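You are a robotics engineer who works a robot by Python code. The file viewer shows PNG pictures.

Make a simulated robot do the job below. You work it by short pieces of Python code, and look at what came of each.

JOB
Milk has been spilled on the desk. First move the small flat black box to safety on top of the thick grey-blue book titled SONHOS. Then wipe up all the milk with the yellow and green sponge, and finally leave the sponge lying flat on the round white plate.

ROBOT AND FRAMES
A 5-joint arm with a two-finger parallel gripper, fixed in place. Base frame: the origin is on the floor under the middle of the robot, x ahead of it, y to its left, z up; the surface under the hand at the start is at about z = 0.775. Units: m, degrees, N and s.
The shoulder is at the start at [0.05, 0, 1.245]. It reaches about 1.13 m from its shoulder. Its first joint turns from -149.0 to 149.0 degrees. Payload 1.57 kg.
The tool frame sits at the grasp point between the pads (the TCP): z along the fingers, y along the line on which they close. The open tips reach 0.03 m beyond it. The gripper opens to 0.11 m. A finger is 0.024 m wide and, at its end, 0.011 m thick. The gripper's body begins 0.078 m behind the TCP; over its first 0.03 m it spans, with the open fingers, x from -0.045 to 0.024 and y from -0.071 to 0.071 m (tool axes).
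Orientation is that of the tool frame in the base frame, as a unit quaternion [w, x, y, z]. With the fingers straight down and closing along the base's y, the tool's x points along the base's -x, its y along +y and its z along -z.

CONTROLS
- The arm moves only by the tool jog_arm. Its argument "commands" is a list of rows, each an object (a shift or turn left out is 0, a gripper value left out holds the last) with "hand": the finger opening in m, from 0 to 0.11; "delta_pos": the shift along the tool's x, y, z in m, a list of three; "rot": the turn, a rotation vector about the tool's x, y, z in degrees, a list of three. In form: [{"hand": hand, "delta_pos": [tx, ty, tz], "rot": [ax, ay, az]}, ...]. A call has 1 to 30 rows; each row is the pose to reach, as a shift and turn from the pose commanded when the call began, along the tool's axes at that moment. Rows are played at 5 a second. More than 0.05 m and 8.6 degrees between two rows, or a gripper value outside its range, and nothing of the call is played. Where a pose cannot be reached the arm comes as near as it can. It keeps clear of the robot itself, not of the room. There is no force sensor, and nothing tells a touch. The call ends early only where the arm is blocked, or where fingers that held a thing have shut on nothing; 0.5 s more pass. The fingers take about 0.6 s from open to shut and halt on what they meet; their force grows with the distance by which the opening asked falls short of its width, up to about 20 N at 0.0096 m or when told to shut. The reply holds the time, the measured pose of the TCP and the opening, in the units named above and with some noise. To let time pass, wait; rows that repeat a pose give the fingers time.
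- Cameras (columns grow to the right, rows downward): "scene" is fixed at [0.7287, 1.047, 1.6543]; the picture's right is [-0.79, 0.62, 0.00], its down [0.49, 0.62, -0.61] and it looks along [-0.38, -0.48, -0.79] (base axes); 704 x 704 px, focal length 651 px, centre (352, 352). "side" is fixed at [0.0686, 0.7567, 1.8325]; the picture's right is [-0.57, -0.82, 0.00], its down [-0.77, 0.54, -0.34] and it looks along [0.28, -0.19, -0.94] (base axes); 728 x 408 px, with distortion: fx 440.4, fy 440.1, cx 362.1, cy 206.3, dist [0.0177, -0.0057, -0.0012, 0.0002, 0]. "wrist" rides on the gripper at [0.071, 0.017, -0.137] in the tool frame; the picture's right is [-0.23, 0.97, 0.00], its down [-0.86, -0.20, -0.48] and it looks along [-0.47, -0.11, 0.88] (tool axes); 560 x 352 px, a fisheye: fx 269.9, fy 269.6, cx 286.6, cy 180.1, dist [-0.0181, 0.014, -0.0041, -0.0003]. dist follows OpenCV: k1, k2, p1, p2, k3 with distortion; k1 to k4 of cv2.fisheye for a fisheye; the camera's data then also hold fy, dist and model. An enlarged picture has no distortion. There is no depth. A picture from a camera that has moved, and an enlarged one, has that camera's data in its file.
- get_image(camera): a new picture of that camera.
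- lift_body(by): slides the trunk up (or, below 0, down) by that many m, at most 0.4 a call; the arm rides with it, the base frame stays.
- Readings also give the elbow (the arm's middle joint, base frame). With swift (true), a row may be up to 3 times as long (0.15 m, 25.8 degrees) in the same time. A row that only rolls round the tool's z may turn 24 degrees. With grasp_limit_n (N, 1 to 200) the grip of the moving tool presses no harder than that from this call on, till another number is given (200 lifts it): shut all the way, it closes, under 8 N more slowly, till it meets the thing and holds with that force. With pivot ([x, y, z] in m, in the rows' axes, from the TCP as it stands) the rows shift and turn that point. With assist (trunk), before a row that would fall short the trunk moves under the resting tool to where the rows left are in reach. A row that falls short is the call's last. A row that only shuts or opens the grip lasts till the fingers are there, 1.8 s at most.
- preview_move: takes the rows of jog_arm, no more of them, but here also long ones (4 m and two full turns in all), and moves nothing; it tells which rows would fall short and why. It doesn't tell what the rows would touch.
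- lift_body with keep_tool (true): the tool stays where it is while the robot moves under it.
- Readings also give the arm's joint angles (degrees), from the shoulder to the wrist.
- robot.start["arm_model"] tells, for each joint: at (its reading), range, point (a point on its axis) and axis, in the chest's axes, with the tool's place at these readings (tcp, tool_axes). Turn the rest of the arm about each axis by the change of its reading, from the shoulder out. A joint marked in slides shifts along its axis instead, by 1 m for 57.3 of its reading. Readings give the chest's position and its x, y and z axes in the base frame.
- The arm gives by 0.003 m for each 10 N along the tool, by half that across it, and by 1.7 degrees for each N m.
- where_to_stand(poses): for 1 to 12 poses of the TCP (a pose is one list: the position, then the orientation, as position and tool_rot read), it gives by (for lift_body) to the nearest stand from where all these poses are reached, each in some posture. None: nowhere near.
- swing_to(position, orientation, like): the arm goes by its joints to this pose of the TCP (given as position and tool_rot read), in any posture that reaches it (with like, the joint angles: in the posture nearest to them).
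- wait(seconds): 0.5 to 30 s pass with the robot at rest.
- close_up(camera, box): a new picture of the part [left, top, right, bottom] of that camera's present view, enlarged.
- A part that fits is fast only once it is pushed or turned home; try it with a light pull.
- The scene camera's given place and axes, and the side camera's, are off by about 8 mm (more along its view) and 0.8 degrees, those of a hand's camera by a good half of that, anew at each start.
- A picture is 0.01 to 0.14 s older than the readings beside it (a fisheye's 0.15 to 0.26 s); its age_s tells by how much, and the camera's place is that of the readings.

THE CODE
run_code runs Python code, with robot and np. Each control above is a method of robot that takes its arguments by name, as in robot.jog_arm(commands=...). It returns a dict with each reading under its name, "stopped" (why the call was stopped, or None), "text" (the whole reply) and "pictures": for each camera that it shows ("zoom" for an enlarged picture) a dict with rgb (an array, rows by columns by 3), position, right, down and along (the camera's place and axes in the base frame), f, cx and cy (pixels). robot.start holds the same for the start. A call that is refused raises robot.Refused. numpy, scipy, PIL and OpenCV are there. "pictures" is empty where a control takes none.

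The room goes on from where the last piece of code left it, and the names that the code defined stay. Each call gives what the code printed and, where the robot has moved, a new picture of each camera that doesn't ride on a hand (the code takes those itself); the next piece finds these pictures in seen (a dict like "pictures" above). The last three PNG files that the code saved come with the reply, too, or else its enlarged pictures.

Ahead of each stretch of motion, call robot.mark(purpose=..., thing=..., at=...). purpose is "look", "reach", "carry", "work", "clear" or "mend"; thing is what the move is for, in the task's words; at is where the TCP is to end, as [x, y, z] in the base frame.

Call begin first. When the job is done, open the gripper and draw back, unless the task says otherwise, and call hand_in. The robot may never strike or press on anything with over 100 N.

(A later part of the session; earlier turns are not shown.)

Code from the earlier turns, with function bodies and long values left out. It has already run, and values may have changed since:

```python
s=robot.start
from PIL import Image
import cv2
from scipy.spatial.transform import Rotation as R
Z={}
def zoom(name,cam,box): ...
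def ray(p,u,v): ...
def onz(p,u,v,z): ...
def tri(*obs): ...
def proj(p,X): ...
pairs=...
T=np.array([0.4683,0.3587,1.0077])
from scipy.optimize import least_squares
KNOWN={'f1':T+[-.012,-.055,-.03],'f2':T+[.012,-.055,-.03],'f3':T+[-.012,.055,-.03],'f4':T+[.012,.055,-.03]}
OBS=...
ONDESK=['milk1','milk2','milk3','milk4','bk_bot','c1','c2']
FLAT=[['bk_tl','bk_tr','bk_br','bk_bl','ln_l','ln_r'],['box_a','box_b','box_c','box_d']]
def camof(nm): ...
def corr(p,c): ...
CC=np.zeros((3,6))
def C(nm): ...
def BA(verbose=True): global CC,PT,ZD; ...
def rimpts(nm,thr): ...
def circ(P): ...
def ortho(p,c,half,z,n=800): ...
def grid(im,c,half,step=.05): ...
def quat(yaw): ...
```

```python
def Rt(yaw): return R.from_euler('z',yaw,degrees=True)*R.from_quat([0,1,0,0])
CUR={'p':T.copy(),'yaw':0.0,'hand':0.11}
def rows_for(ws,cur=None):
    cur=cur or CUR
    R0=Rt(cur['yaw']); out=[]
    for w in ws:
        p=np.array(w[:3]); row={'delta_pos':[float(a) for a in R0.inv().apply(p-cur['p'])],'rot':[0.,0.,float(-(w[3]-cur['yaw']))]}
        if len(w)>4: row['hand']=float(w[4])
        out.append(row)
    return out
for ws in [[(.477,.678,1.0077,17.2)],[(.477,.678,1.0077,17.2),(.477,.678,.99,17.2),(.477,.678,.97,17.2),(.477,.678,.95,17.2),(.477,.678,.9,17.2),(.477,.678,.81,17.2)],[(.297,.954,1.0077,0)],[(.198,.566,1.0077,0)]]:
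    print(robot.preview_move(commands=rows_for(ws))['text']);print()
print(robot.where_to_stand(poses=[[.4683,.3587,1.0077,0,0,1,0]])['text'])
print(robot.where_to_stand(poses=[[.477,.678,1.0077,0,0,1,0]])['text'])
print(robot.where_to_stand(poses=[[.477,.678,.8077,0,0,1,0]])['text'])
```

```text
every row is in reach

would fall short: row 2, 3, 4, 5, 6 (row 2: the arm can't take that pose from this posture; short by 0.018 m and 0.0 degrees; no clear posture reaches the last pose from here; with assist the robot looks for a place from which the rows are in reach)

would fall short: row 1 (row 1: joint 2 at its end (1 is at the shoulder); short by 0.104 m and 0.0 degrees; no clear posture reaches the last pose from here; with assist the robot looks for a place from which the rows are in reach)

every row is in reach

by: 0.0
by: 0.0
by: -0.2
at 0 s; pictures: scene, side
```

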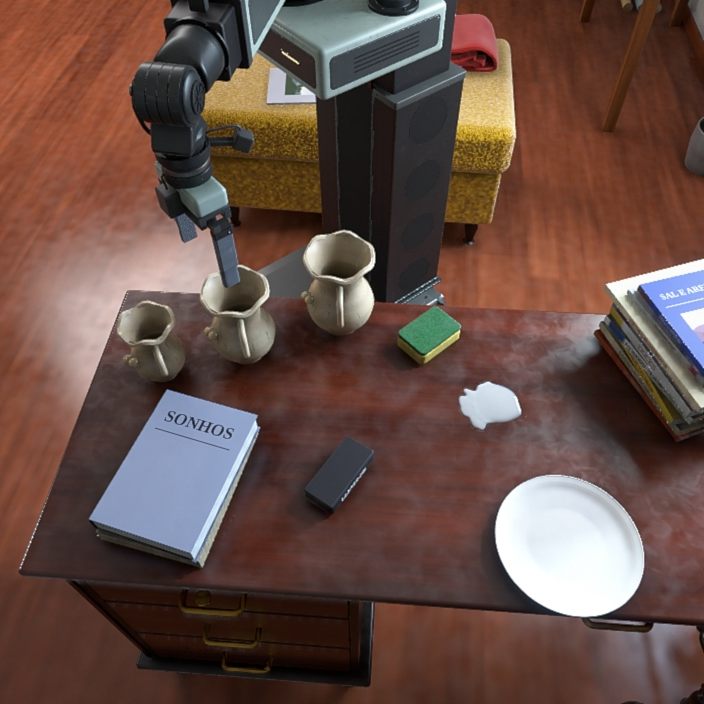

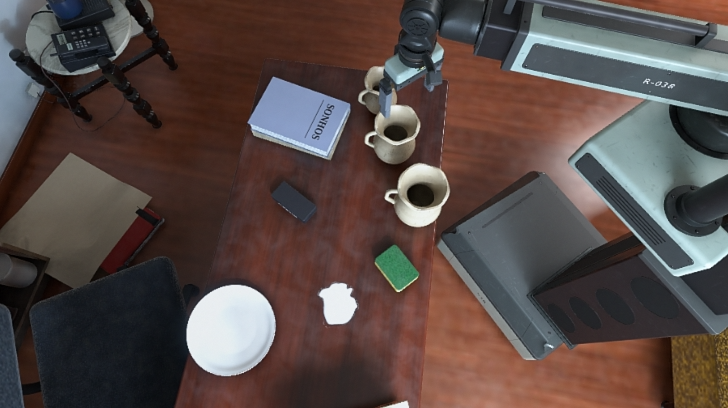

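```python
L=0.2378
def Rt(yaw,tilt=0): # tool leans so that it points toward the yaw direction
    return R.from_euler('z',yaw,degrees=True)*R.from_euler('y',-tilt,degrees=True)*R.from_quat([0,1,0,0])
CUR={'x':.4682,'y':.3585,'yaw':0.,'tilt':0.,'hand':.11}
def rows_for(ws):
    R0=Rt(CUR['yaw'],CUR['tilt']); out=[]
    for w in ws:
        dz=-L*(np.cos(np.radians(w[3]))-np.cos(np.radians(CUR['tilt'])))
        d=np.array([w[0]-CUR['x'],w[1]-CUR['y'],dz])
        row={'delta_pos':[float(a) for a in R0.inv().apply(d)],'rot':[float(a) for a in (R0.inv()*Rt(w[2],w[3])).as_rotvec(degrees=True)]}
        if len(w)>4: row['hand']=float(w[4])
        out.append(row)
    return out
print(Rt(0,25).apply([0,0,1]))
for t in [18,20,22,24,26]:
    off=.0215*np.sin(np.radians(t)); a=np.radians(75.5)
    print(t,robot.preview_move(commands=rows_for([(.4682,.3585,0,0),(.19,.566,2,0),(.19,.566,2,t/2),(.19,.566,2,t),(.2,.73,2,t),(.23,.8,75.5,t),(.297-off*np.cos(a),.954-off*np.sin(a),75.5,t)]))['text'])
zoom('stk_sc','scene',[540,240,704,460])
zoom('stk_si','side',[350,370,440,408])
zoom('arm_sc','scene',[120,0,340,160])
```

```text
[ 0.4226  0.     -0.9063]
18 would fall short: row 7 (row 7: joint 2 at its end (1 is at the shoulder); short by 0.01 m and 0.0 degrees; no clear posture reaches the last pose from here; with assist the robot looks for a place from which the rows are in reach)
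20 every row is in reach
22 every row is in reach
24 every row is in reach
26 every row is in reach
stk_sc (704, 704, 3) {'position': array([0.7287, 1.047 , 1.6543]), 'right': array([-0.7867,  0.6173,  0.    ]), 'down': array([ 0.4884,  0.6224, -0.6117]), 'along': array([-0.3776, -0.4812, -0.7911]), 'f': 2083.3, 'cx': -422.4, 'cy': 358.4, 'age_s': 0.11}
stk_si (409, 728, 3) {'position': array([0.0686, 0.7567, 1.8325]), 'right': array([-0.5687, -0.8226,  0.    ]), 'down': array([-0.7747,  0.5356, -0.3362]), 'along': array([ 0.2765, -0.1912, -0.9418]), 'f': 3567.4, 'cx': 98.0, 'cy': -1265.9, 'age_s': 0.117}
arm_sc (704, 704, 3) {'position': array([0.7287, 1.047 , 1.6543]), 'right': array([-0.7867,  0.6173,  0.    ]), 'down': array([ 0.4884,  0.6224, -0.6117]), 'along': array([-0.3776, -0.4812, -0.7911]), 'f': 2083.3, 'cx': 742.4, 'cy': 1126.4, 'age_s': 0.11}
at 0 s; pictures: scene, side, stk_sc.png, stk_si.png, arm_sc.png
```

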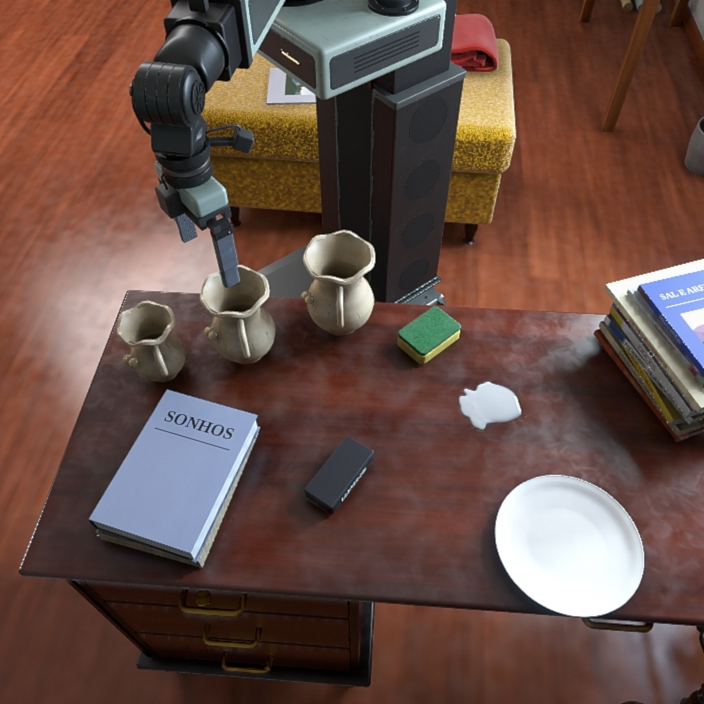

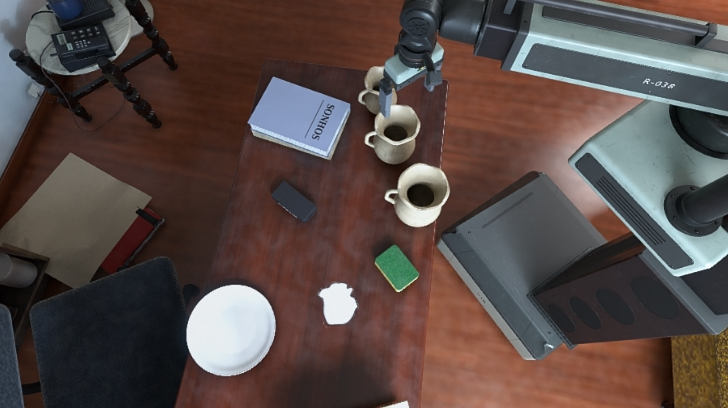

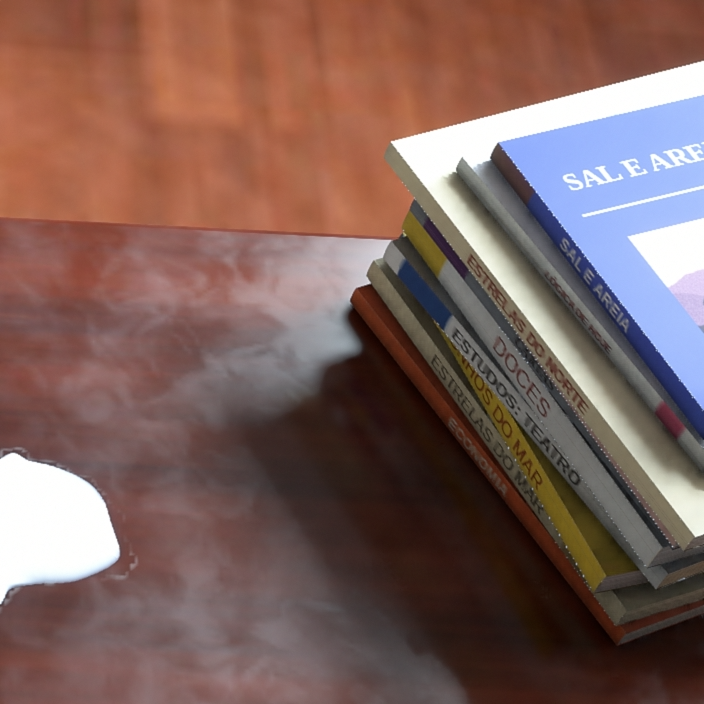

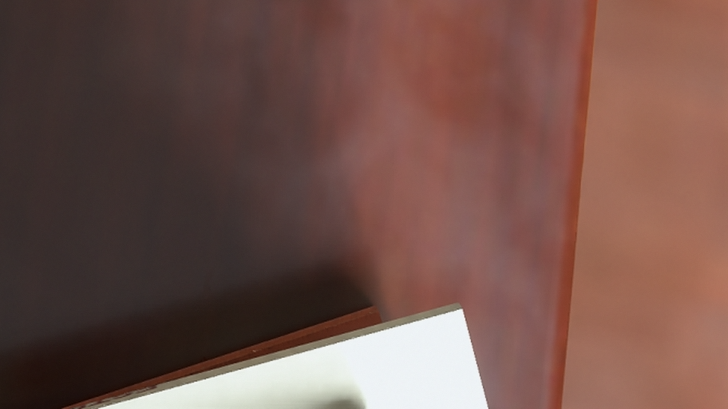

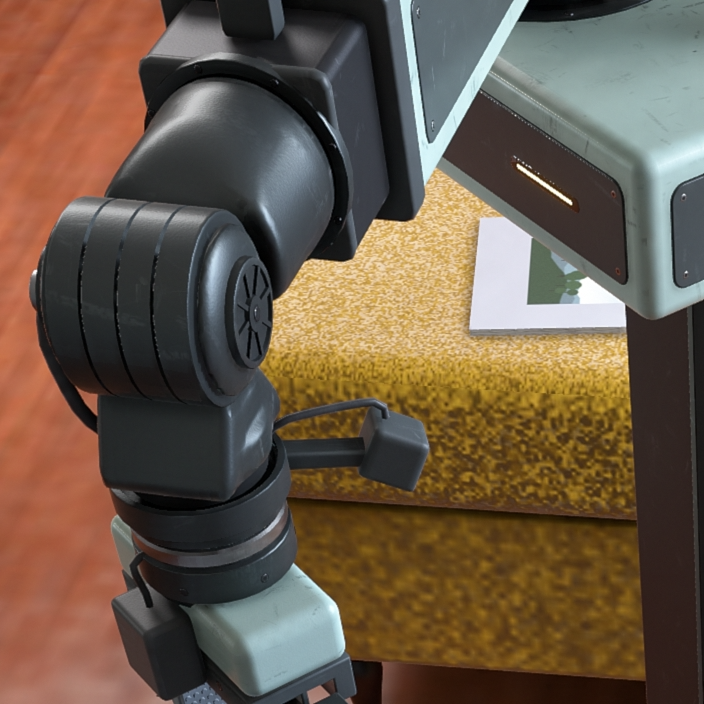

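```python
print('stack corner',tri((C('stk_sc'),391,141),(C('stk_si'),462,308)), onz(C('stk_sc'),620,643,.776))
e=np.array([.7593,.6507,0]);n=np.array([-.6507,.7593,0])
for (u,v) in [(415,220),(350,260)]:
    o,d=ray(C('arm_sc'),u,v)
    for rr in [.40,.42,.45]:
        X=o+d*(rr-(o-[.05,0,0])@e)/(d@e); print(u,v,rr,(X-[.05,0,0])@n,X[2]-1.245)
# sponge top outline from both views
def green(nm):
    im=Z[nm]['rgb'].astype(int); m=((im[...,1]-im[...,0]>25)&(im[...,1]>85)&(im[...,1]-im[...,2]>20)).astype(np.uint8)
    m=cv2.morphologyEx(m,cv2.MORPH_CLOSE,np.ones((5,5),np.uint8))
    cs,_=cv2.findContours(m,cv2.RETR_EXTERNAL,cv2.CHAIN_APPROX_NONE); return max(cs,key=cv2.contourArea)[:,0].astype(float)
for z in [.802,.806,.81]:
    for nm in ['spg_sc','sp_si']:
        P=np.array([onz(C(nm),u,v,z) for u,v in green(nm)[::2]]); print(z,nm,cv2.minAreaRect((P[:,:2]*1000).astype(np.float32)))
bx=np.mean([PT['box_'+k] for k in 'abcd'],0); d=PT['box_c']+PT['box_d']-PT['box_a']-PT['box_b']; print(bx,np.degrees(np.arctan2(d[1],d[0])))
```

```text
stack corner (array([-0.0366,  0.7197,  0.8876]), [0.0002, 0.0002]) [0.0336 0.952  0.776 ]
415 220 0.4 0.04750439063934513 -0.04831385255128695
415 220 0.42 0.05506022450135649 -0.03680358752419011
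415 220 0.45 0.06639397529437346 -0.01953818998354495
350 260 0.4 0.015427788312293148 -0.06938318013537392
350 260 0.42 0.023789485910115177 -0.05734358825299446
350 260 0.45 0.03633203230684829 -0.039284200429425375
0.802 spg_sc ((195.20809936523438, 564.0689086914062), (92.83341217041016, 65.0463638305664), 2.564124345779419)
0.802 sp_si ((198.4257049560547, 565.5609130859375), (94.19737243652344, 65.03691101074219), 2.7339229583740234)
0.806 spg_sc ((197.7239227294922, 566.3140869140625), (92.39800262451172, 64.74124908447266), 2.564131736755371)
0.806 sp_si ((197.92819213867188, 566.3072509765625), (93.82819366455078, 64.78202056884766), 2.7339565753936768)
0.81 spg_sc ((200.23974609375, 568.559326171875), (91.96259307861328, 64.43619537353516), 2.5641398429870605)
0.81 sp_si ((197.4306640625, 567.0535888671875), (93.45905303955078, 64.52709197998047), 2.7339253425598145)
[0.4772 0.6782 0.801 ] 17.20688496775358
at 0 s; pictures: none, as the robot has not moved
```

```python
LAST={}
def show(r):
    LAST.update(r); print({k:r[k] for k in ['time_s','position','tool_rot','width','joint angles','chest position','stopped'] if k in r})
def play(ws,**kw):
    r=robot.jog_arm(commands=rows_for(ws),**kw)
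    w=ws[-1]; CUR.update(x=w[0],y=w[1],yaw=w[2],tilt=w[3])
    if len(w)>4: CUR['hand']=w[4]
    show(r)
    if r['stopped']: print(r['text'])
    return r
def path(x,y,yaw=None,tilt=None,hand=None,n=12,via=None):
    a=np.array([CUR['x'],CUR['y'],CUR['yaw'],CUR['tilt'],CUR['hand']])
    b=np.array([x,y,a[2] if yaw is None else yaw,a[3] if tilt is None else tilt,a[4] if hand is None else hand])
    ws=[]
    for i in range(1,n+1):
        t=.5-.5*np.cos(np.pi*i/n); w=a+(b-a)*t
        if via is not None:
            P=[a[:2]]+[np.array(v) for v in via]+[b[:2]]
            while len(P)>1: P=[P[j]*(1-t)+P[j+1]*t for j in range(len(P)-1)]
            w[:2]=P[0]
        w[4]=b[4]
        ws.append(tuple(w) if hand is not None else tuple(w[:4]))
    return ws
def lift(by):
    r=robot.lift_body(by=float(by)); show(r)
    if r['stopped']: print(r['text'])
    return r
def snap(nm,cam):
    p=robot.get_image(camera=cam)['pictures'][cam]; Z[nm]=p; Image.fromarray(p['rgb']).save(nm+'.png'); return p
robot.mark(purpose='reach',thing='small flat black box',at=[.4772,.6782,.811])
r=play(path(.4772,.6782,17.2,0,.08,n=12))
snap('w1','wrist')
zoom('w1z','wrist',[190,110,390,270])
zoom('g1_sc','scene',[230,300,400,470])
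```

```text
{'time_s': 2.8, 'position': [0.477, 0.6785, 1.0068], 'tool_rot': [0.001, -0.149, 0.989, -0.002], 'width': 0.08, 'joint angles': [-57.8, 0.0, 0.0, 16.1, -0.2, -90.2, 40.7], 'chest position': [-0.0011, 0.0002, 1.2447], 'stopped': None}
w1z (560, 560, 3) {'position': array([0.4027, 0.6739, 1.1421]), 'right': array([-0.0706,  0.9975, -0.0054]), 'down': array([0.8757, 0.0645, 0.4786]), 'along': array([ 0.4777,  0.0291, -0.878 ]), 'f': 688.9, 'cx': 269.4, 'cy': 250.3, 'age_s': 0.221}
g1_sc (704, 704, 3) {'position': array([0.7287, 1.047 , 1.6543]), 'right': array([-0.7867,  0.6173,  0.    ]), 'down': array([ 0.4884,  0.6224, -0.6117]), 'along': array([-0.3776, -0.4812, -0.7911]), 'f': 2696.0, 'cx': 505.2, 'cy': 215.3, 'age_s': 0.099}
at 3 s; pictures: scene, side, w1.png, w1z.png, g1_sc.png
```

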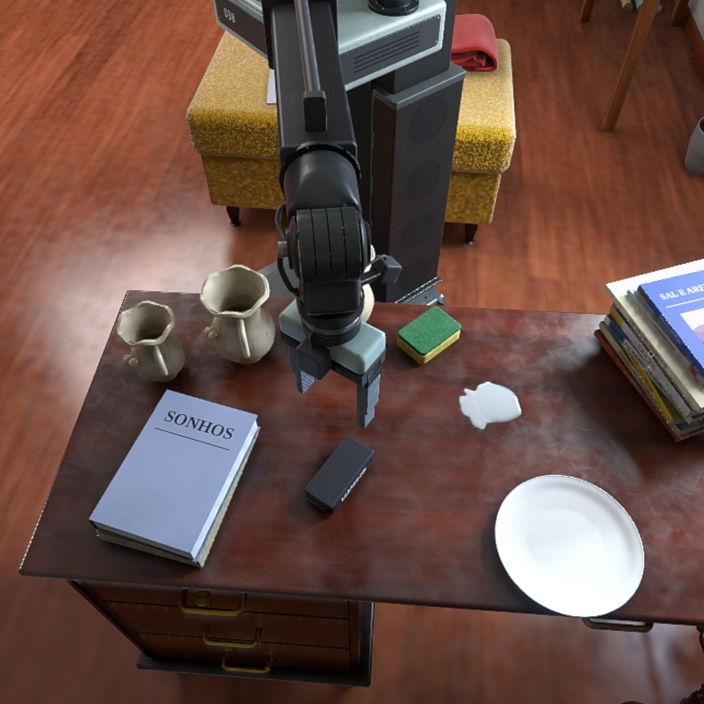

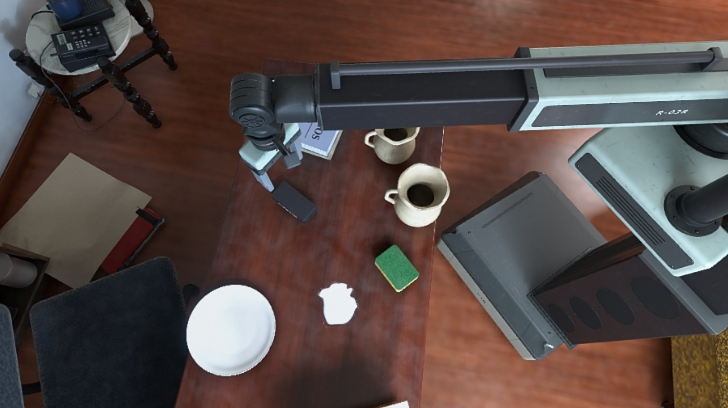

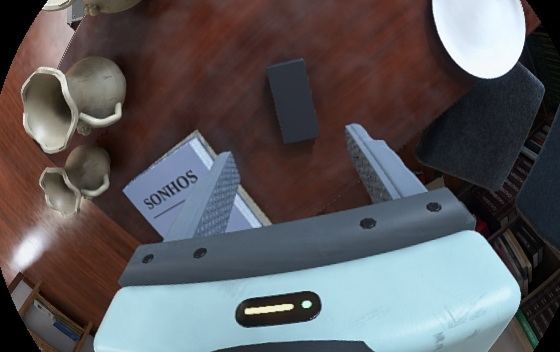

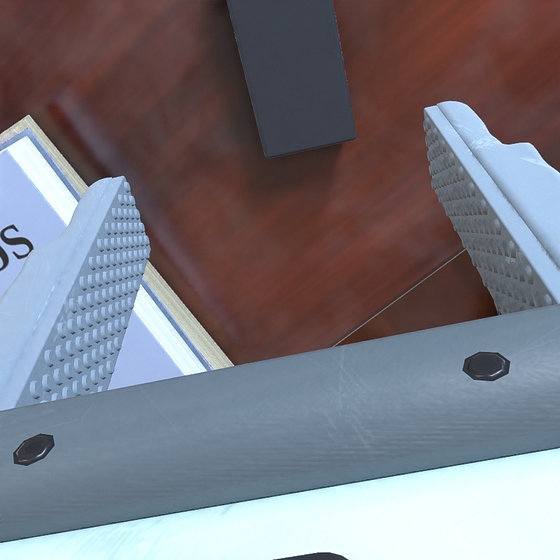

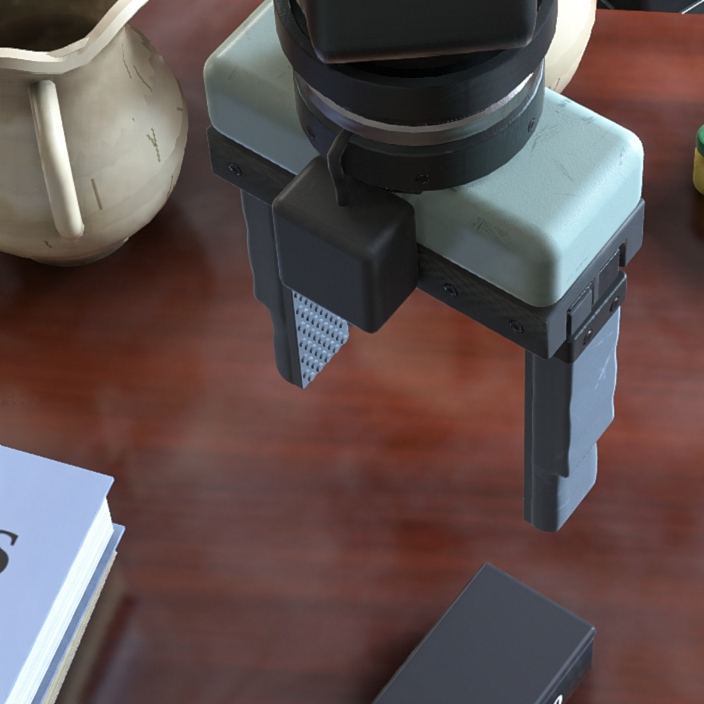

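```python
def tipcorners(r,tag):
    q=r['tool_rot']; Rm=R.from_quat([q[1],q[2],q[3],q[0]]); w=r['width']/2
    for i,(x,y) in enumerate([(.012,-w),(-.012,-w),(.012,w),(-.012,w)]):
        KNOWN[tag+str(i+1)]=np.array(r['position'])+Rm.apply([x,y,.03])
tipcorners(LAST,'g')
print(proj(C('g1_sc'),[KNOWN['g%d'%i] for i in (1,2,3,4)]))
print(proj(C('w1z'),[KNOWN['g%d'%i] for i in (1,2,3,4)]))
print(onz(C('w1z'),356,139,.801),onz(C('w1z'),265,158,.801))
OBS+=[('g1','g1_sc',349,337,.0007),('g2','g1_sc',304,388,.0007),('g4','g1_sc',525,520,.0007),('g1','w1z',124,176,.0005),('g2','w1z',151,250,.0005),('g3','w1z',424,108,.0005),('box_c','w1z',356,139,.001),('box_d','w1z',265,158,.001)]
zoom('w1b','wrist',[240,40,350,160])
zoom('w1k','wrist',[110,120,290,250])
BA()
```

```text
[[356.5627 342.5549]
 [309.4428 396.3054]
 [573.5258 467.0668]
 [528.0419 524.6305]]
[[124.488  171.9427]
 [151.7124 248.5453]
 [421.328  106.0946]
 [432.2383 190.0987]]
[0.5236 0.7243 0.801 ] [0.5377 0.677  0.801 ]
w1b (560, 560, 3) {'position': array([0.4027, 0.6739, 1.1421]), 'right': array([-0.0706,  0.9975, -0.0054]), 'down': array([0.8757, 0.0645, 0.4786]), 'along': array([ 0.4777,  0.0291, -0.878 ]), 'f': 1091.2, 'cx': 240.5, 'cy': 641.2, 'age_s': 0.221}
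w1k (560, 560, 3) {'position': array([0.4027, 0.6739, 1.1421]), 'right': array([-0.0706,  0.9975, -0.0054]), 'down': array([0.8757, 0.0645, 0.4786]), 'along': array([ 0.4777,  0.0291, -0.878 ]), 'f': 692.2, 'cx': 551.0, 'cy': 263.8, 'age_s': 0.221}
big ('f2', 'w_f', 357, 342, 0.0005) 0.0009393131210654073
big ('f4', 'w_book', 114, 272, 0.0005) 0.0013872637546467996
big ('g4', 'g1_sc', 525, 520, 0.0007) 0.0018635069206170587
big ('box_c', 'w1z', 356, 139, 0.001) 0.0027313304627791107
big ('box_d', 'w1z', 265, 158, 0.001) 0.0024948766096081535
[[-0.0046 -0.0013 -0.0103]
 [-0.0009  0.0003 -0.0005]
 [-0.0038  0.0058 -0.0059]] [[-0.0214 -0.1907  0.5069]
 [-0.1842  0.0447 -0.1988]
 [ 0.3057  0.3201  0.1951]] desk 0.7741089186154873 26.125162924293956
bk_bl [0.7962 0.5439 0.8347]
bk_bot [0.708  0.6702 0.7736]
bk_br [0.7124 0.6704 0.835 ]
bk_tl [0.6115 0.4214 0.8345]
bk_tr [0.5279 0.5477 0.8346]
box_a [0.4326 0.6425 0.7993]
box_b [0.4184 0.6899 0.7998]
box_c [0.5223 0.7224 0.7997]
box_d [0.5368 0.6751 0.7998]
c1 [0.5495 0.13   0.7737]
c2 [0.9065 0.518  0.7748]
ln_l [0.6591 0.4721 0.8354]
ln_r [0.5924 0.5717 0.8347]
milk1 [0.2497 0.7559 0.7739]
milk2 [0.2174 0.6825 0.7744]
milk3 [0.1765 0.6966 0.774 ]
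milk4 [0.1801 0.7729 0.7741]
sp_a [0.1522 0.5372 0.805 ]
sp_b [0.1493 0.5975 0.8034]
sp_c [0.239  0.6009 0.8058]
sp_d [0.2416 0.5414 0.8044]
at 3 s; pictures: w1b.png, w1k.png
```

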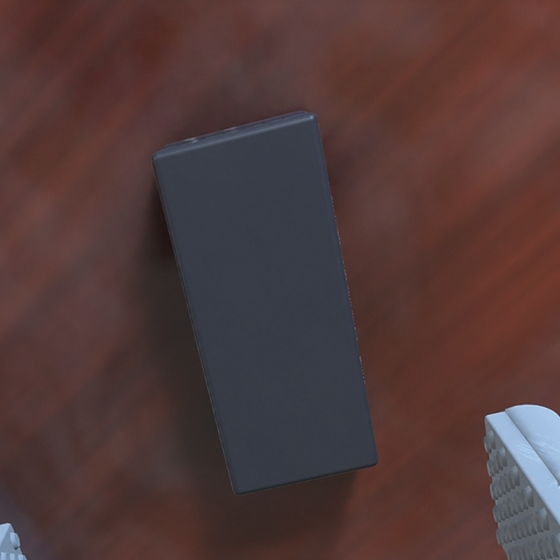

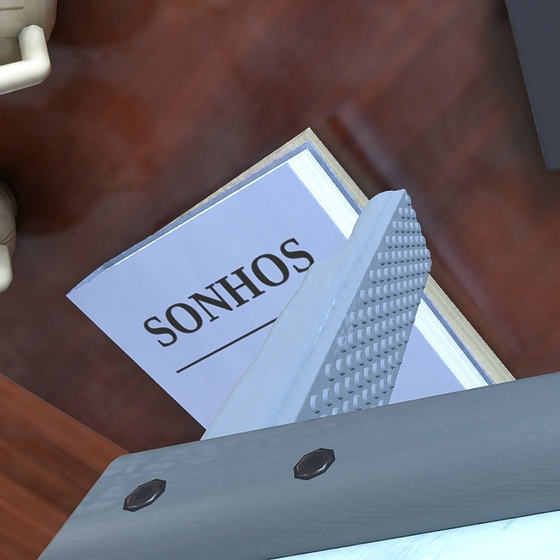

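```python
OBS+=[('box_a','w1b',152,157,.001),('box_b','w1b',318,114,.001),('bk_tl','w1k',66,295,.0006),('bk_tr','w1k',286,161,.0006),('ln_l','w1k',177,372,.0006)]
BA()
bx=np.mean([PT['box_'+k] for k in 'abcd'],0); d=PT['box_c']+PT['box_d']-PT['box_a']-PT['box_b']; print(bx,np.degrees(np.arctan2(d[1],d[0])))
```

```text
big ('f4', 'g_sc', 439, 627, 0.001) 0.001566874426867289
big ('f2', 'w_f', 357, 342, 0.0005) 0.0010867062055125217
big ('f3', 'w_book', 108, 185, 0.0005) 0.0010886009591941277
big ('f4', 'w_book', 114, 272, 0.0005) 0.0013945916055093208
big ('box_a', 'w_box', 201, 434, 0.001) 0.0015623566961545036
big ('g4', 'g1_sc', 525, 520, 0.0007) 0.0027058536171343335
big ('g1', 'w1z', 124, 176, 0.0005) 0.0009575367302891211
big ('g3', 'w1z', 424, 108, 0.0005) 0.001260174289493582
big ('box_b', 'w1b', 318, 114, 0.001) 0.0018426926581107186
[[-0.006  -0.0035 -0.0149]
 [-0.0032  0.001  -0.0044]
 [-0.0022  0.0068 -0.0079]] [[-0.1752 -0.057   0.4306]
 [-0.2144  0.1582 -0.2254]
 [ 0.5409 -0.1487  0.1656]] desk 0.7722731337285348 36.61752354919443
bk_bl [0.7978 0.5442 0.8327]
bk_bot [0.7091 0.6711 0.7713]
bk_br [0.7135 0.6713 0.833 ]
bk_tl [0.6123 0.4214 0.8326]
bk_tr [0.528  0.5483 0.8325]
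box_a [0.4322 0.6439 0.7974]
box_b [0.4178 0.6914 0.7979]
box_c [0.5223 0.7233 0.7975]
box_d [0.5368 0.6757 0.7976]
c1 [0.5495 0.1274 0.7715]
c2 [0.9084 0.5183 0.7727]
ln_l [0.6599 0.4723 0.8334]
ln_r [0.5928 0.572  0.8327]
milk1 [0.2482 0.7575 0.7722]
milk2 [0.2158 0.6837 0.7727]
milk3 [0.1746 0.6979 0.7723]
milk4 [0.1782 0.7747 0.7725]
sp_a [0.1505 0.5379 0.8039]
sp_b [0.1476 0.5985 0.8024]
sp_c [0.2377 0.6019 0.8048]
sp_d [0.2403 0.5421 0.8032]
[0.4773 0.6836 0.7976] 16.929519063668188
at 3 s; pictures: none, as the robot has not moved
```

```python
ST={} # station: readings
def station(tag,r):
    q=r['tool_rot']; ST[tag]=(np.array(r['position']),R.from_quat([q[1],q[2],q[3],q[0]]).as_matrix(),r['width'])
    for i in range(4): KNOWN[tag+str(i+1)]=None
station('f',s); station('g',LAST)
IMST={k:'f' for k in ['w_f','w_book','w_box','w0']}; IMST.update({k:'g' for k in ['w1','w1z','w1b','w1k']})
for nm in ['w0','w1']:
    p0,R0,_=ST[IMST[nm]]; p=Z[nm]; print(R0.T@(p['position']-p0),R0.T@p['right'],R0.T@p['along'])
def BA(verbose=True,zs=.004):
    global CC,PT,ZD,FG,SN
    names=sorted({o[0] for o in OBS if o[0] not in KNOWN}); sts=list(ST)
    x0=[tri(*[(C(o[1]),o[2],o[3]) for o in OBS if o[0]==n])[0] for n in names]
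    loc=[]
    for o in OBS:
        p=Z[o[1]]; Rm=np.stack([p['right'],p['down'],p['along']],1); oo,d=ray(p,o[2],o[3]); loc.append((oo,Rm,np.linalg.solve(Rm,d)))
    k0=22+6*len(sts)
    def f(x,show=False):
        cc=x[:18].reshape(3,6); zd=x[18]; fg=x[19:22]; sn=dict(zip(sts,x[22:k0].reshape(-1,6))); P=dict(zip(names,x[k0:].reshape(-1,3)))
        Rs=R.from_rotvec(cc[:,3:]).as_matrix(); Rn={k:R.from_rotvec(v[3:]).as_matrix() for k,v in sn.items()}
        res=[]
        for t in sts:
            p0,R0,w=ST[t]; w=w/2+fg[1]; h=.012+fg[0]
            for i,(a,b) in enumerate([(h,-w),(-h,-w),(h,w),(-h,w)]): P[t+str(i+1)]=p0+sn[t][:3]+Rn[t]@R0@np.array([a,b,.03+fg[2]])
            res+=list(sn[t][:3]/.0006)+list(sn[t][3:]/np.radians(.2))
        res+=list(fg/[.0005,.001,.0005])
        for o,(oo,Rm,dl) in zip(OBS,loc):
            ci=camof(o[1]); d=Rm@Rs[ci]@dl; c=oo+Rm@cc[ci][:3]
            if ci==2:
                t=IMST[o[1]]; d=Rn[t]@d; c=ST[t][0]+sn[t][:3]+Rn[t]@(c-ST[t][0])
            v=P[o[0]]-c; e=v-d*(v@d)/(d@d); res+=list(e/o[4])
            if show and np.linalg.norm(e)>1.5*o[4]: print('big',o,e)
        for i in range(3):
            k=1 if i<2 else .55
            res+=list(cc[i,:3]/(np.array([.005,.005,.008])*k))+list(cc[i,3:]/(np.radians(.6)*k))
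        res.append((zd-.775)/zs)
        res+=[(P[n][2]-zd)/.002 for n in ONDESK]
        for g in FLAT:
            m=np.mean([P[n][2] for n in g]); res+=[(P[n][2]-m)/.001 for n in g]
        return np.array(res)
    sol=least_squares(f,np.r_[CC.ravel(),.775,np.zeros(k0-19),np.ravel(x0)],x_scale=0.005)
    f(sol.x,True)
    cov=np.linalg.inv(sol.jac.T@sol.jac)
    CC=sol.x[:18].reshape(3,6); ZD=sol.x[18]; FG=sol.x[19:22]; SN=sol.x[22:k0].reshape(-1,6); PT=dict(zip(names,sol.x[k0:].reshape(-1,3)))
    print(CC[:,:3],np.degrees(CC[:,3:]),'desk',ZD,np.sqrt(cov[18,18]),'cost',sol.cost,'fg',FG); print(SN[:,:3],np.degrees(SN[:,3:]))
    if verbose:
        for n in names: print(n,PT[n])
BA()
bx=np.mean([PT['box_'+k] for k in 'abcd'],0); d=PT['box_c']+PT['box_d']-PT['box_a']-PT['box_b']; print(bx,np.degrees(np.arctan2(d[1],d[0])))
```

```text
[ 0.0726  0.0172 -0.1347] [-0.228   0.9737  0.0013] [-0.4651 -0.1101  0.8784]
[ 0.0722  0.0169 -0.1355] [-0.2264  0.974   0.0016] [-0.4639 -0.1092  0.8791]
big ('f4', 'w_book', 114, 272, 0.0005) [0.0007 0.0003 0.0004]
[[-0.006  -0.0035 -0.0112]
 [-0.0012  0.0017 -0.0017]
 [-0.0026  0.0056 -0.0086]] [[-0.1262 -0.1071  0.4635]
 [-0.1101  0.0349 -0.1629]
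 [ 0.1591 -0.075   0.1705]] desk 0.7750454085909422 0.001848870122085068 cost 22.154491343037535 fg [-0.0003  0.001   0.0002]
[[ 0.0001  0.0003  0.0002]
 [-0.0002 -0.0003 -0.0003]] [[ 0.2389  0.0238  0.0565]
 [-0.2723  0.0571 -0.0056]]
bk_bl [0.7964 0.5443 0.8359]
bk_bot [0.7083 0.6706 0.7748]
bk_br [0.7126 0.6707 0.8362]
bk_tl [0.6118 0.4219 0.8357]
bk_tr [0.5279 0.5484 0.8356]
box_a [0.4328 0.6434 0.8004]
box_b [0.4184 0.6909 0.8011]
box_c [0.5223 0.7225 0.8009]
box_d [0.5368 0.6751 0.801 ]
c1 [0.5495 0.1297 0.7743]
c2 [0.9068 0.5182 0.7758]
ln_l [0.6593 0.4725 0.8365]
ln_r [0.5925 0.5722 0.8359]
milk1 [0.2498 0.7565 0.7749]
milk2 [0.2174 0.6831 0.7754]
milk3 [0.1765 0.6971 0.775 ]
milk4 [0.1801 0.7735 0.7751]
sp_a [0.1522 0.5378 0.8058]
sp_b [0.1494 0.5981 0.8043]
sp_c [0.2391 0.6015 0.8067]
sp_d [0.2416 0.5419 0.8052]
[0.4775 0.683  0.8008] 16.94695419414656
at 3 s; pictures: none, as the robot has not moved
```

```python
robot.mark(purpose='reach',thing='small flat black box',at=[.4775,.6828,.8105])
r=lift(.8105-1.0070)
assert not r['stopped'] and abs(r['position'][2]-.8105)<.004
r=play([(.4774,.6815,17.1,0,.07),(.4775,.6828,17.0,0,.06),(.4775,.6828,17.0,0,0.0)],grasp_limit_n=12)
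snap('w2','wrist')
zoom('g2_sc','scene',[270,390,410,530])
```

```text
{'time_s': 5.5, 'position': [0.4768, 0.6769, 0.812], 'tool_rot': [0.0, -0.148, 0.989, -0.002], 'width': 0.08, 'joint angles': [-57.8, 0.0, 0.0, 16.1, -0.1, -90.2, 40.6], 'chest position': [-0.0009, -0.0005, 1.0498], 'stopped': None}
{'time_s': 7.3, 'position': [0.4777, 0.6818, 0.8095], 'tool_rot': [0.0, -0.149, 0.989, -0.003], 'width': 0.0491, 'joint angles': [-58.0, 0.0, 0.0, 16.3, -0.2, -90.2, 40.8], 'chest position': [-0.0009, -0.0005, 1.0499], 'stopped': None}
g2_sc (704, 704, 3) {'position': array([0.7287, 1.047 , 1.6543]), 'right': array([-0.7867,  0.6173,  0.    ]), 'down': array([ 0.4884,  0.6224, -0.6117]), 'along': array([-0.3776, -0.4812, -0.7911]), 'f': 3273.8, 'cx': 412.3, 'cy': -191.1, 'age_s': 0.125}
at 7 s; pictures: scene, side, w2.png, g2_sc.png
```

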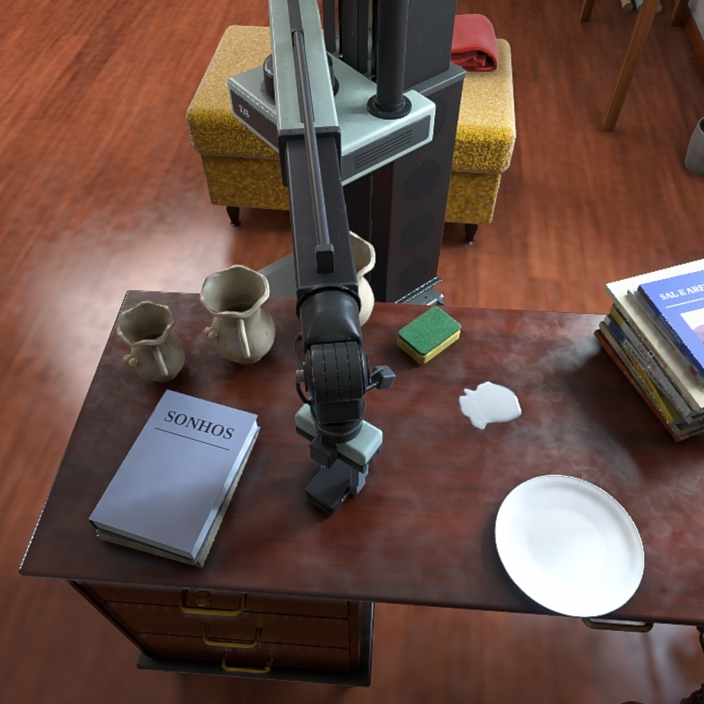

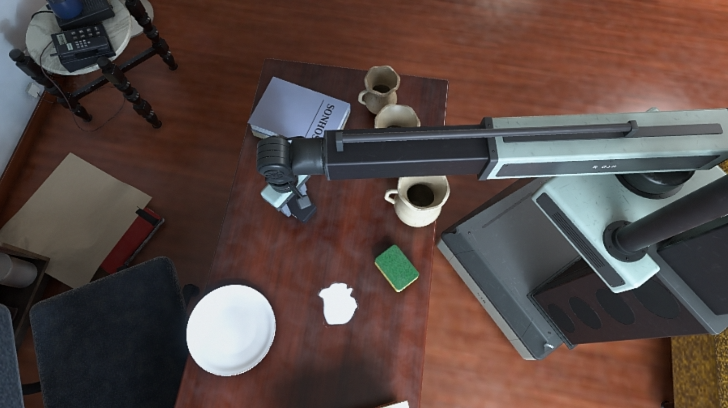

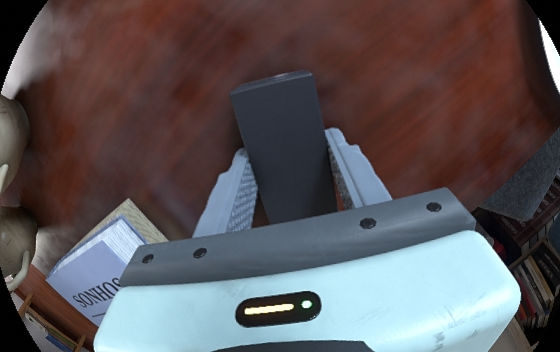

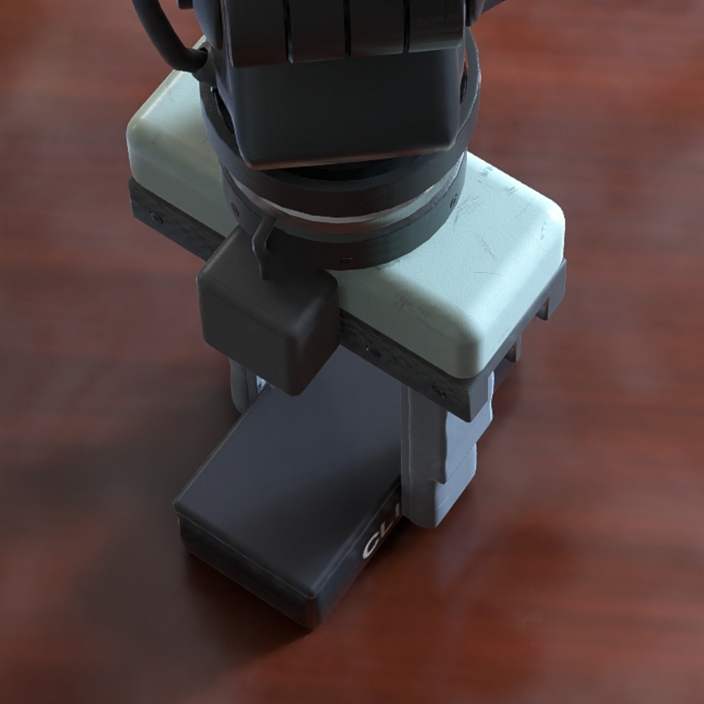

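```python
print(LAST['text'])
station('h',LAST)
zoom('w2k','wrist',[40,190,180,310]); zoom('w2b','wrist',[215,55,360,175])
IMST.update(w2='h',w2k='h',w2b='h')
print(proj(C('w2k'),[PT['bk_tl'],PT['bk_tr']]),proj(C('w2b'),[PT['box_a'],PT['box_b']]))
```

```text
time_s: 7.3
position: [0.4777, 0.6818, 0.8095]
tool_rot: [0.0, -0.149, 0.989, -0.003]
width: 0.0491
joint angles: [-58.0, 0.0, 0.0, 16.3, -0.2, -90.2, 40.8]
elbow: [0.4232, 0.6014, 1.0489]
joints allow a turn about the tool's z of: [130.0, -210.0]
trunk travel left (down, up): [-0.543, 0.427]
chest position: [-0.0009, -0.0005, 1.0499]
chest axes: [[1.0, 0.0, 0.0], [0.0, 1.0, -0.0001], [0.0, 0.0001, 1.0]]
w2k (560, 560, 3) {'position': array([0.4033, 0.6778, 0.9457]), 'right': array([-0.0697,  0.9975, -0.0025]), 'down': array([0.8755, 0.0624, 0.4791]), 'along': array([ 0.4781,  0.0312, -0.8777]), 'f': 510.9, 'cx': 773.4, 'cy': 65.8, 'age_s': 0.214}
w2b (560, 560, 3) {'position': array([0.4033, 0.6778, 0.9457]), 'right': array([-0.0697,  0.9975, -0.0025]), 'down': array([0.8755, 0.0624, 0.4791]), 'along': array([ 0.4781,  0.0312, -0.8777]), 'f': 935.6, 'cx': 276.2, 'cy': 530.6, 'age_s': 0.214}
[[ 82.3251 350.1222]
 [345.696  203.8583]] [[ 66.5673 210.4052]
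 [373.625  135.167 ]]
at 7 s; pictures: w2k.png, w2b.png
```

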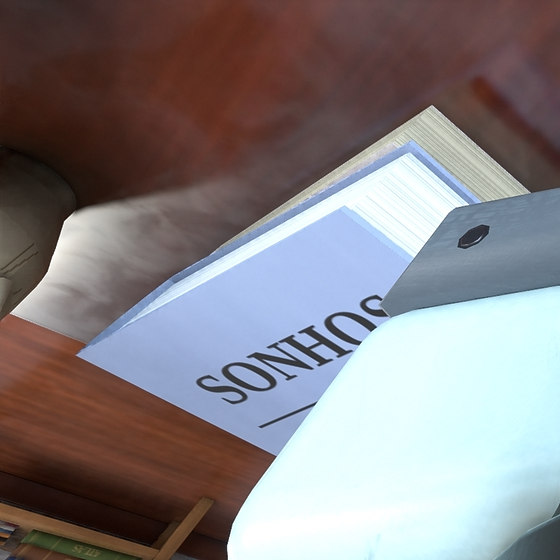

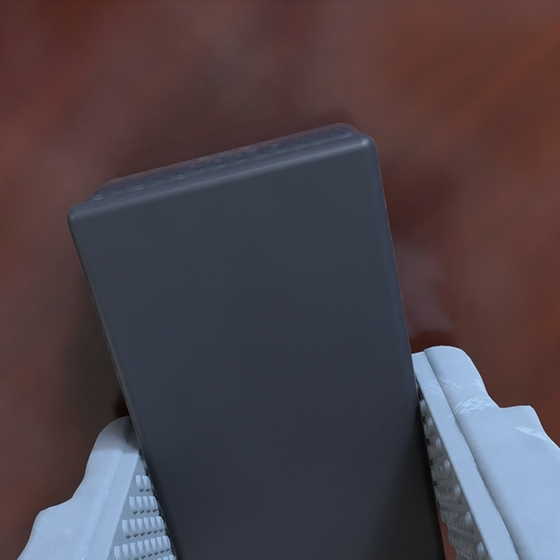

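```python
OBS+=[('bk_tl','w2k',76,356,.0006),('bk_tr','w2k',344,206,.0006),('ln_l','w2k',259,427,.0006),('lb','w2k',432,105,.0006),('lb','w1k',309,127,.0006),('lb','book_si',459,330,.0008),('h3','w2b',411,355,.0006)]
ONDESK.append('lb')
BA()
bk=np.mean([PT['bk_'+k] for k in ['tl','tr','bl','br']],0); print(bk,bk[2]-ZD)
```

```text
big ('f4', 'w_book', 114, 272, 0.0005) [0.0007 0.0006 0.0005]
big ('h3', 'w2b', 411, 355, 0.0006) [-0.0002 -0.0019 -0.0004]
[[-0.006  -0.0034 -0.0107]
 [-0.0012  0.0018 -0.0014]
 [-0.0031  0.0056 -0.0085]] [[-0.1109 -0.1216  0.474 ]
 [-0.0944  0.0393 -0.1619]
 [ 0.1414  0.0312  0.1567]] desk 0.7754732490872763 0.0016612865840953373 cost 30.908307390494922 fg [-0.0003  0.0011  0.0002]
[[ 0.0002  0.0003  0.0003]
 [-0.0002 -0.0004 -0.0002]
 [-0.      0.0001 -0.0002]] [[ 0.2132  0.0038  0.0196]
 [-0.3316  0.0203 -0.0469]
 [ 0.1179  0.0577  0.05  ]]
bk_bl [0.7962 0.5441 0.8363]
bk_bot [0.7082 0.6704 0.7752]
bk_br [0.7125 0.6705 0.8367]
bk_tl [0.6119 0.4222 0.8364]
bk_tr [0.528  0.5483 0.8359]
box_a [0.4329 0.6431 0.8008]
box_b [0.4185 0.6906 0.8015]
box_c [0.5223 0.7222 0.8013]
box_d [0.5368 0.6749 0.8014]
c1 [0.5496 0.1299 0.7748]
c2 [0.9065 0.5181 0.7762]
lb [0.53   0.5405 0.7757]
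ln_l [0.6591 0.4722 0.8368]
ln_r [0.5925 0.572  0.8363]
milk1 [0.25   0.7562 0.7753]
milk2 [0.2177 0.6828 0.7758]
milk3 [0.1768 0.6969 0.7754]
milk4 [0.1804 0.7732 0.7755]
sp_a [0.1524 0.5376 0.806 ]
sp_b [0.1496 0.5979 0.8045]
sp_c [0.2392 0.6012 0.807 ]
sp_d [0.2418 0.5417 0.8055]
[0.6621 0.5463 0.8363] 0.06084867238609337
at 7 s; pictures: none, as the robot has not moved
```

```python
robot.mark(purpose='carry',thing='small flat black box',at=[.662,.546,.871])
r=lift(.09)
assert not r['stopped'] and r['width']>.044
r=play(path(.662,.546,33.6,0,n=10))
assert not r['stopped'] and r['width']>.044
snap('w3','wrist')
r=lift(-.0295)
print(r['text'])
snap('w4','wrist')
zoom('g3_sc','scene',[90,380,260,550])
```

```text
{'time_s': 8.9, 'position': [0.4774, 0.6814, 0.9008], 'tool_rot': [0.0, -0.149, 0.989, -0.002], 'width': 0.0491, 'joint angles': [-58.0, 0.0, 0.0, 16.4, -0.1, -90.2, 40.8], 'chest position': [0.0006, 0.0007, 1.1386], 'stopped': None}
{'time_s': 10.0, 'position': [0.5233, 0.6481, 0.9007], 'tool_rot': [-0.002, -0.182, 0.983, -0.001], 'width': 0.0319, 'joint angles': [-53.9, 0.0, 0.0, 16.2, 0.1, -90.2, 32.8], 'chest position': [0.0005, 0.0006, 1.1386], 'stopped': 'stopped in row 4: the held thing left the tool; the commanded pose is now the measured one'}
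time_s: 10.0
position: [0.5233, 0.6481, 0.9007]
tool_rot: [-0.002, -0.182, 0.983, -0.001]
width: 0.0319
joint angles: [-53.9, 0.0, 0.0, 16.2, 0.1, -90.2, 32.8]
elbow: [0.4648, 0.5692, 1.1403]
joints allow a turn about the tool's z of: [140.0, -200.0]
trunk travel left (down, up): [-0.634, 0.336]
chest position: [0.0005, 0.0006, 1.1386]
chest axes: [[1.0, 0.0, 0.0], [0.0, 1.0, -0.0001], [0.0, 0.0001, 1.0]]
stopped in row 4: the held thing left the tool; the commanded pose is now the measured one
Traceback (most recent call last):
  File "code21", line 6, in <module>
    assert not r['stopped'] and r['width']>.044
           ^^^^^^^^^^^^^^^^^^^^^^^^^^^^^^^^^^^^
AssertionError
at 10 s; pictures: scene, side
```

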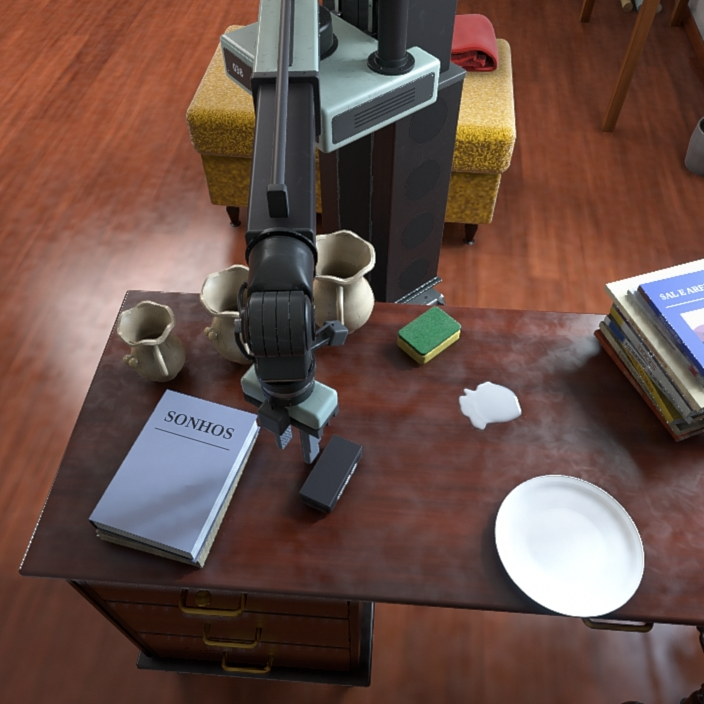

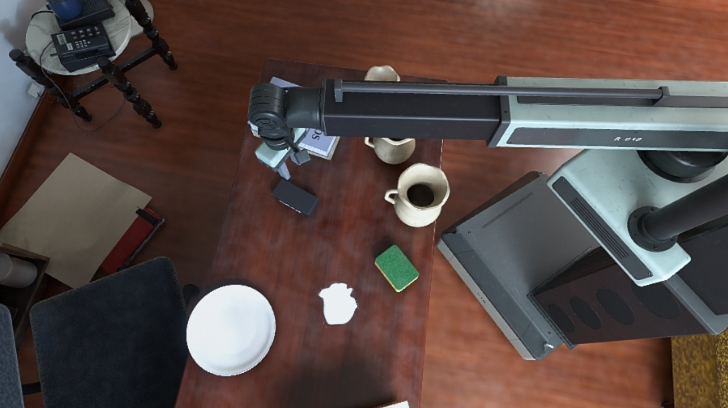

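```python
snap('w3','wrist')
zoom('b2_sc','scene',[260,405,390,535])
zoom('b2_si','side',[254,155,334,235])
```

```text
b2_sc (704, 704, 3) {'position': array([0.7287, 1.047 , 1.6543]), 'right': array([-0.7867,  0.6173,  0.    ]), 'down': array([ 0.4884,  0.6224, -0.6117]), 'along': array([-0.3776, -0.4812, -0.7911]), 'f': 3525.6, 'cx': 498.2, 'cy': -287.0, 'age_s': 0.121}
b2_si (409, 728, 3) {'position': array([0.0686, 0.7567, 1.8325]), 'right': array([-0.5687, -0.8226,  0.    ]), 'down': array([-0.7747,  0.5356, -0.3362]), 'along': array([ 0.2765, -0.1912, -0.9418]), 'f': 2249.3, 'cx': 711.5, 'cy': 261.8, 'age_s': 0.128}
at 11 s; pictures: w3.png, b2_sc.png, b2_si.png
```

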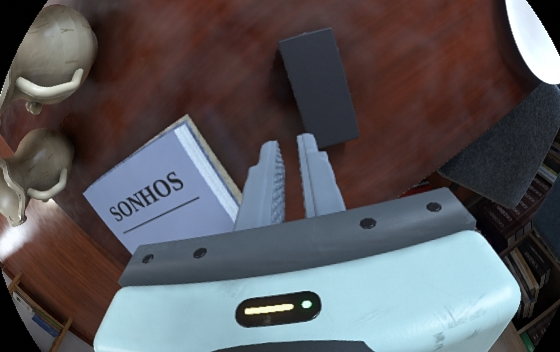

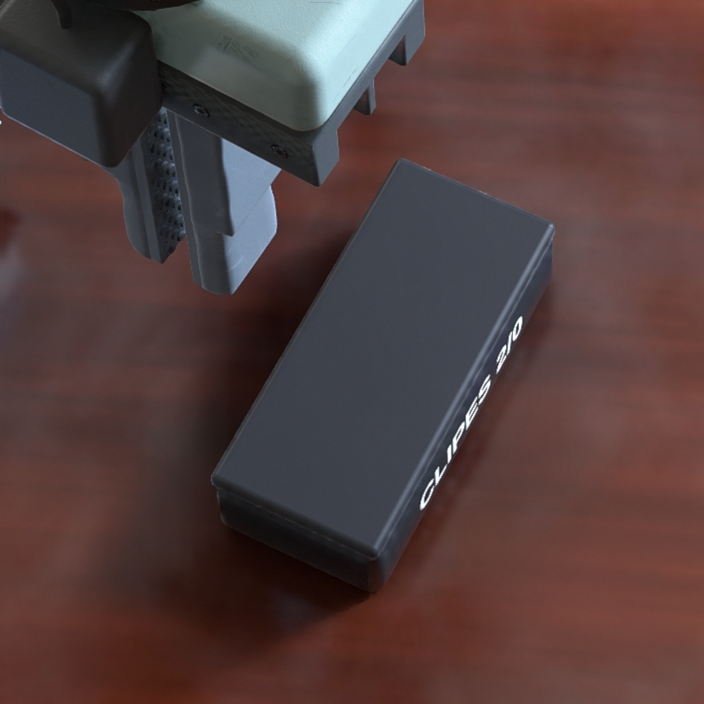

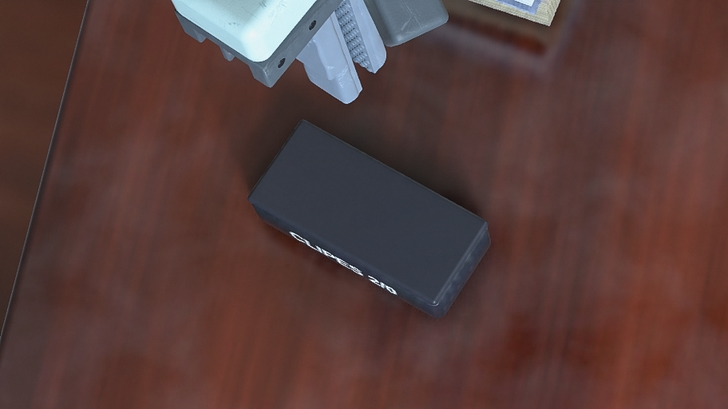

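```python
B=[tri((C('b2_sc'),*a),(C('b2_si'),*b)) for a,b in [((400,158),(487,222)),((555,225),(434,305)),((376,555),(249,199)),((210,480),(302,119))]]
for b in B: print(b)
B=[b[0] for b in B]; bx=np.mean(B,0); d=B[2]+B[3]-B[0]-B[1]; byaw=np.degrees(np.arctan2(d[1],d[0])); print(bx,byaw)
print([onz(C('w3'),u,v,.801) for u,v in [(278,42),(331,28),(359,135),(313,148)]])
def yawtilt(r):
    q=r['tool_rot']; M=(R.from_quat([q[1],q[2],q[3],q[0]])*R.from_quat([0,1,0,0]).inv()); e=M.as_euler('ZYX',degrees=True); return e[0],-e[1],e[2]
print(yawtilt(LAST))
```

```text
(array([0.4474, 0.629 , 0.8024]), [0.0, 0.0])
(array([0.4263, 0.6727, 0.8014]), [0.0004, 0.0004])
(array([0.5244, 0.7188, 0.8007]), [0.0001, 0.0001])
(array([0.546 , 0.6751, 0.8016]), [0.0001, 0.0001])
[0.486  0.6739 0.8015] 25.129252871883967
[array([0.4491, 0.6272, 0.801 ]), array([0.4288, 0.6713, 0.801 ]), array([0.5247, 0.7168, 0.801 ]), array([0.5453, 0.6741, 0.801 ])]
(np.float64(20.978627078864584), np.float64(-0.24628676569329214), np.float64(-0.07097415545638937))
at 11 s; pictures: none, as the robot has not moved
```

```python
CUR.update(x=.5233,y=.6481,yaw=21.0,tilt=-.2,hand=.03)
robot.mark(purpose='mend',thing='small flat black box',at=[.4862,.6735,.809])
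r=play(path(.4862,.6735,25.1,0,.075,n=6),grasp_limit_n=200)
assert not r['stopped'] and r['width']>.068
r=lift(-.0915)
assert not r['stopped']
r=play([(.4862,.6735,25.1,0,0.0)])
print(r['text'])
snap('w4','wrist')
zoom('g4_sc','scene',[260,390,400,530])
```

```text
{'time_s': 12.4, 'position': [0.487, 0.6741, 0.8991], 'tool_rot': [0.0, -0.216, 0.976, -0.002], 'width': 0.0746, 'joint angles': [-57.1, 0.0, 0.0, 16.3, -0.1, -90.2, 32.0], 'chest position': [0.0005, 0.0006, 1.1386], 'stopped': None}
{'time_s': 14.0, 'position': [0.4871, 0.6747, 0.8097], 'tool_rot': [-0.001, -0.216, 0.976, -0.002], 'width': 0.0746, 'joint angles': [-57.1, 0.0, 0.0, 16.3, -0.1, -90.2, 32.0], 'chest position': [0.0003, -0.0001, 1.0467], 'stopped': None}
{'time_s': 15.3, 'position': [0.4871, 0.6747, 0.8097], 'tool_rot': [-0.001, -0.216, 0.976, -0.001], 'width': 0.0494, 'joint angles': [-57.0, 0.0, 0.0, 16.3, 0.0, -90.2, 32.0], 'chest position': [0.0003, -0.0002, 1.0466], 'stopped': None}
time_s: 15.3
position: [0.4871, 0.6747, 0.8097]
tool_rot: [-0.001, -0.216, 0.976, -0.001]
width: 0.0494
joint angles: [-57.0, 0.0, 0.0, 16.3, 0.0, -90.2, 32.0]
elbow: [0.4349, 0.5913, 1.0436]
joints allow a turn about the tool's z of: [140.0, -200.0]
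trunk travel left (down, up): [-0.542, 0.428]
chest position: [0.0003, -0.0002, 1.0466]
chest axes: [[1.0, 0.0, 0.0], [0.0, 1.0, 0.0], [0.0, 0.0, 1.0]]
g4_sc (704, 704, 3) {'position': array([0.7287, 1.047 , 1.6543]), 'right': array([-0.7867,  0.6173,  0.    ]), 'down': array([ 0.4884,  0.6224, -0.6117]), 'along': array([-0.3776, -0.4812, -0.7911]), 'f': 3273.8, 'cx': 462.6, 'cy': -191.1, 'age_s': 0.124}
at 15 s; pictures: scene, side, w4.png, g4_sc.png
```

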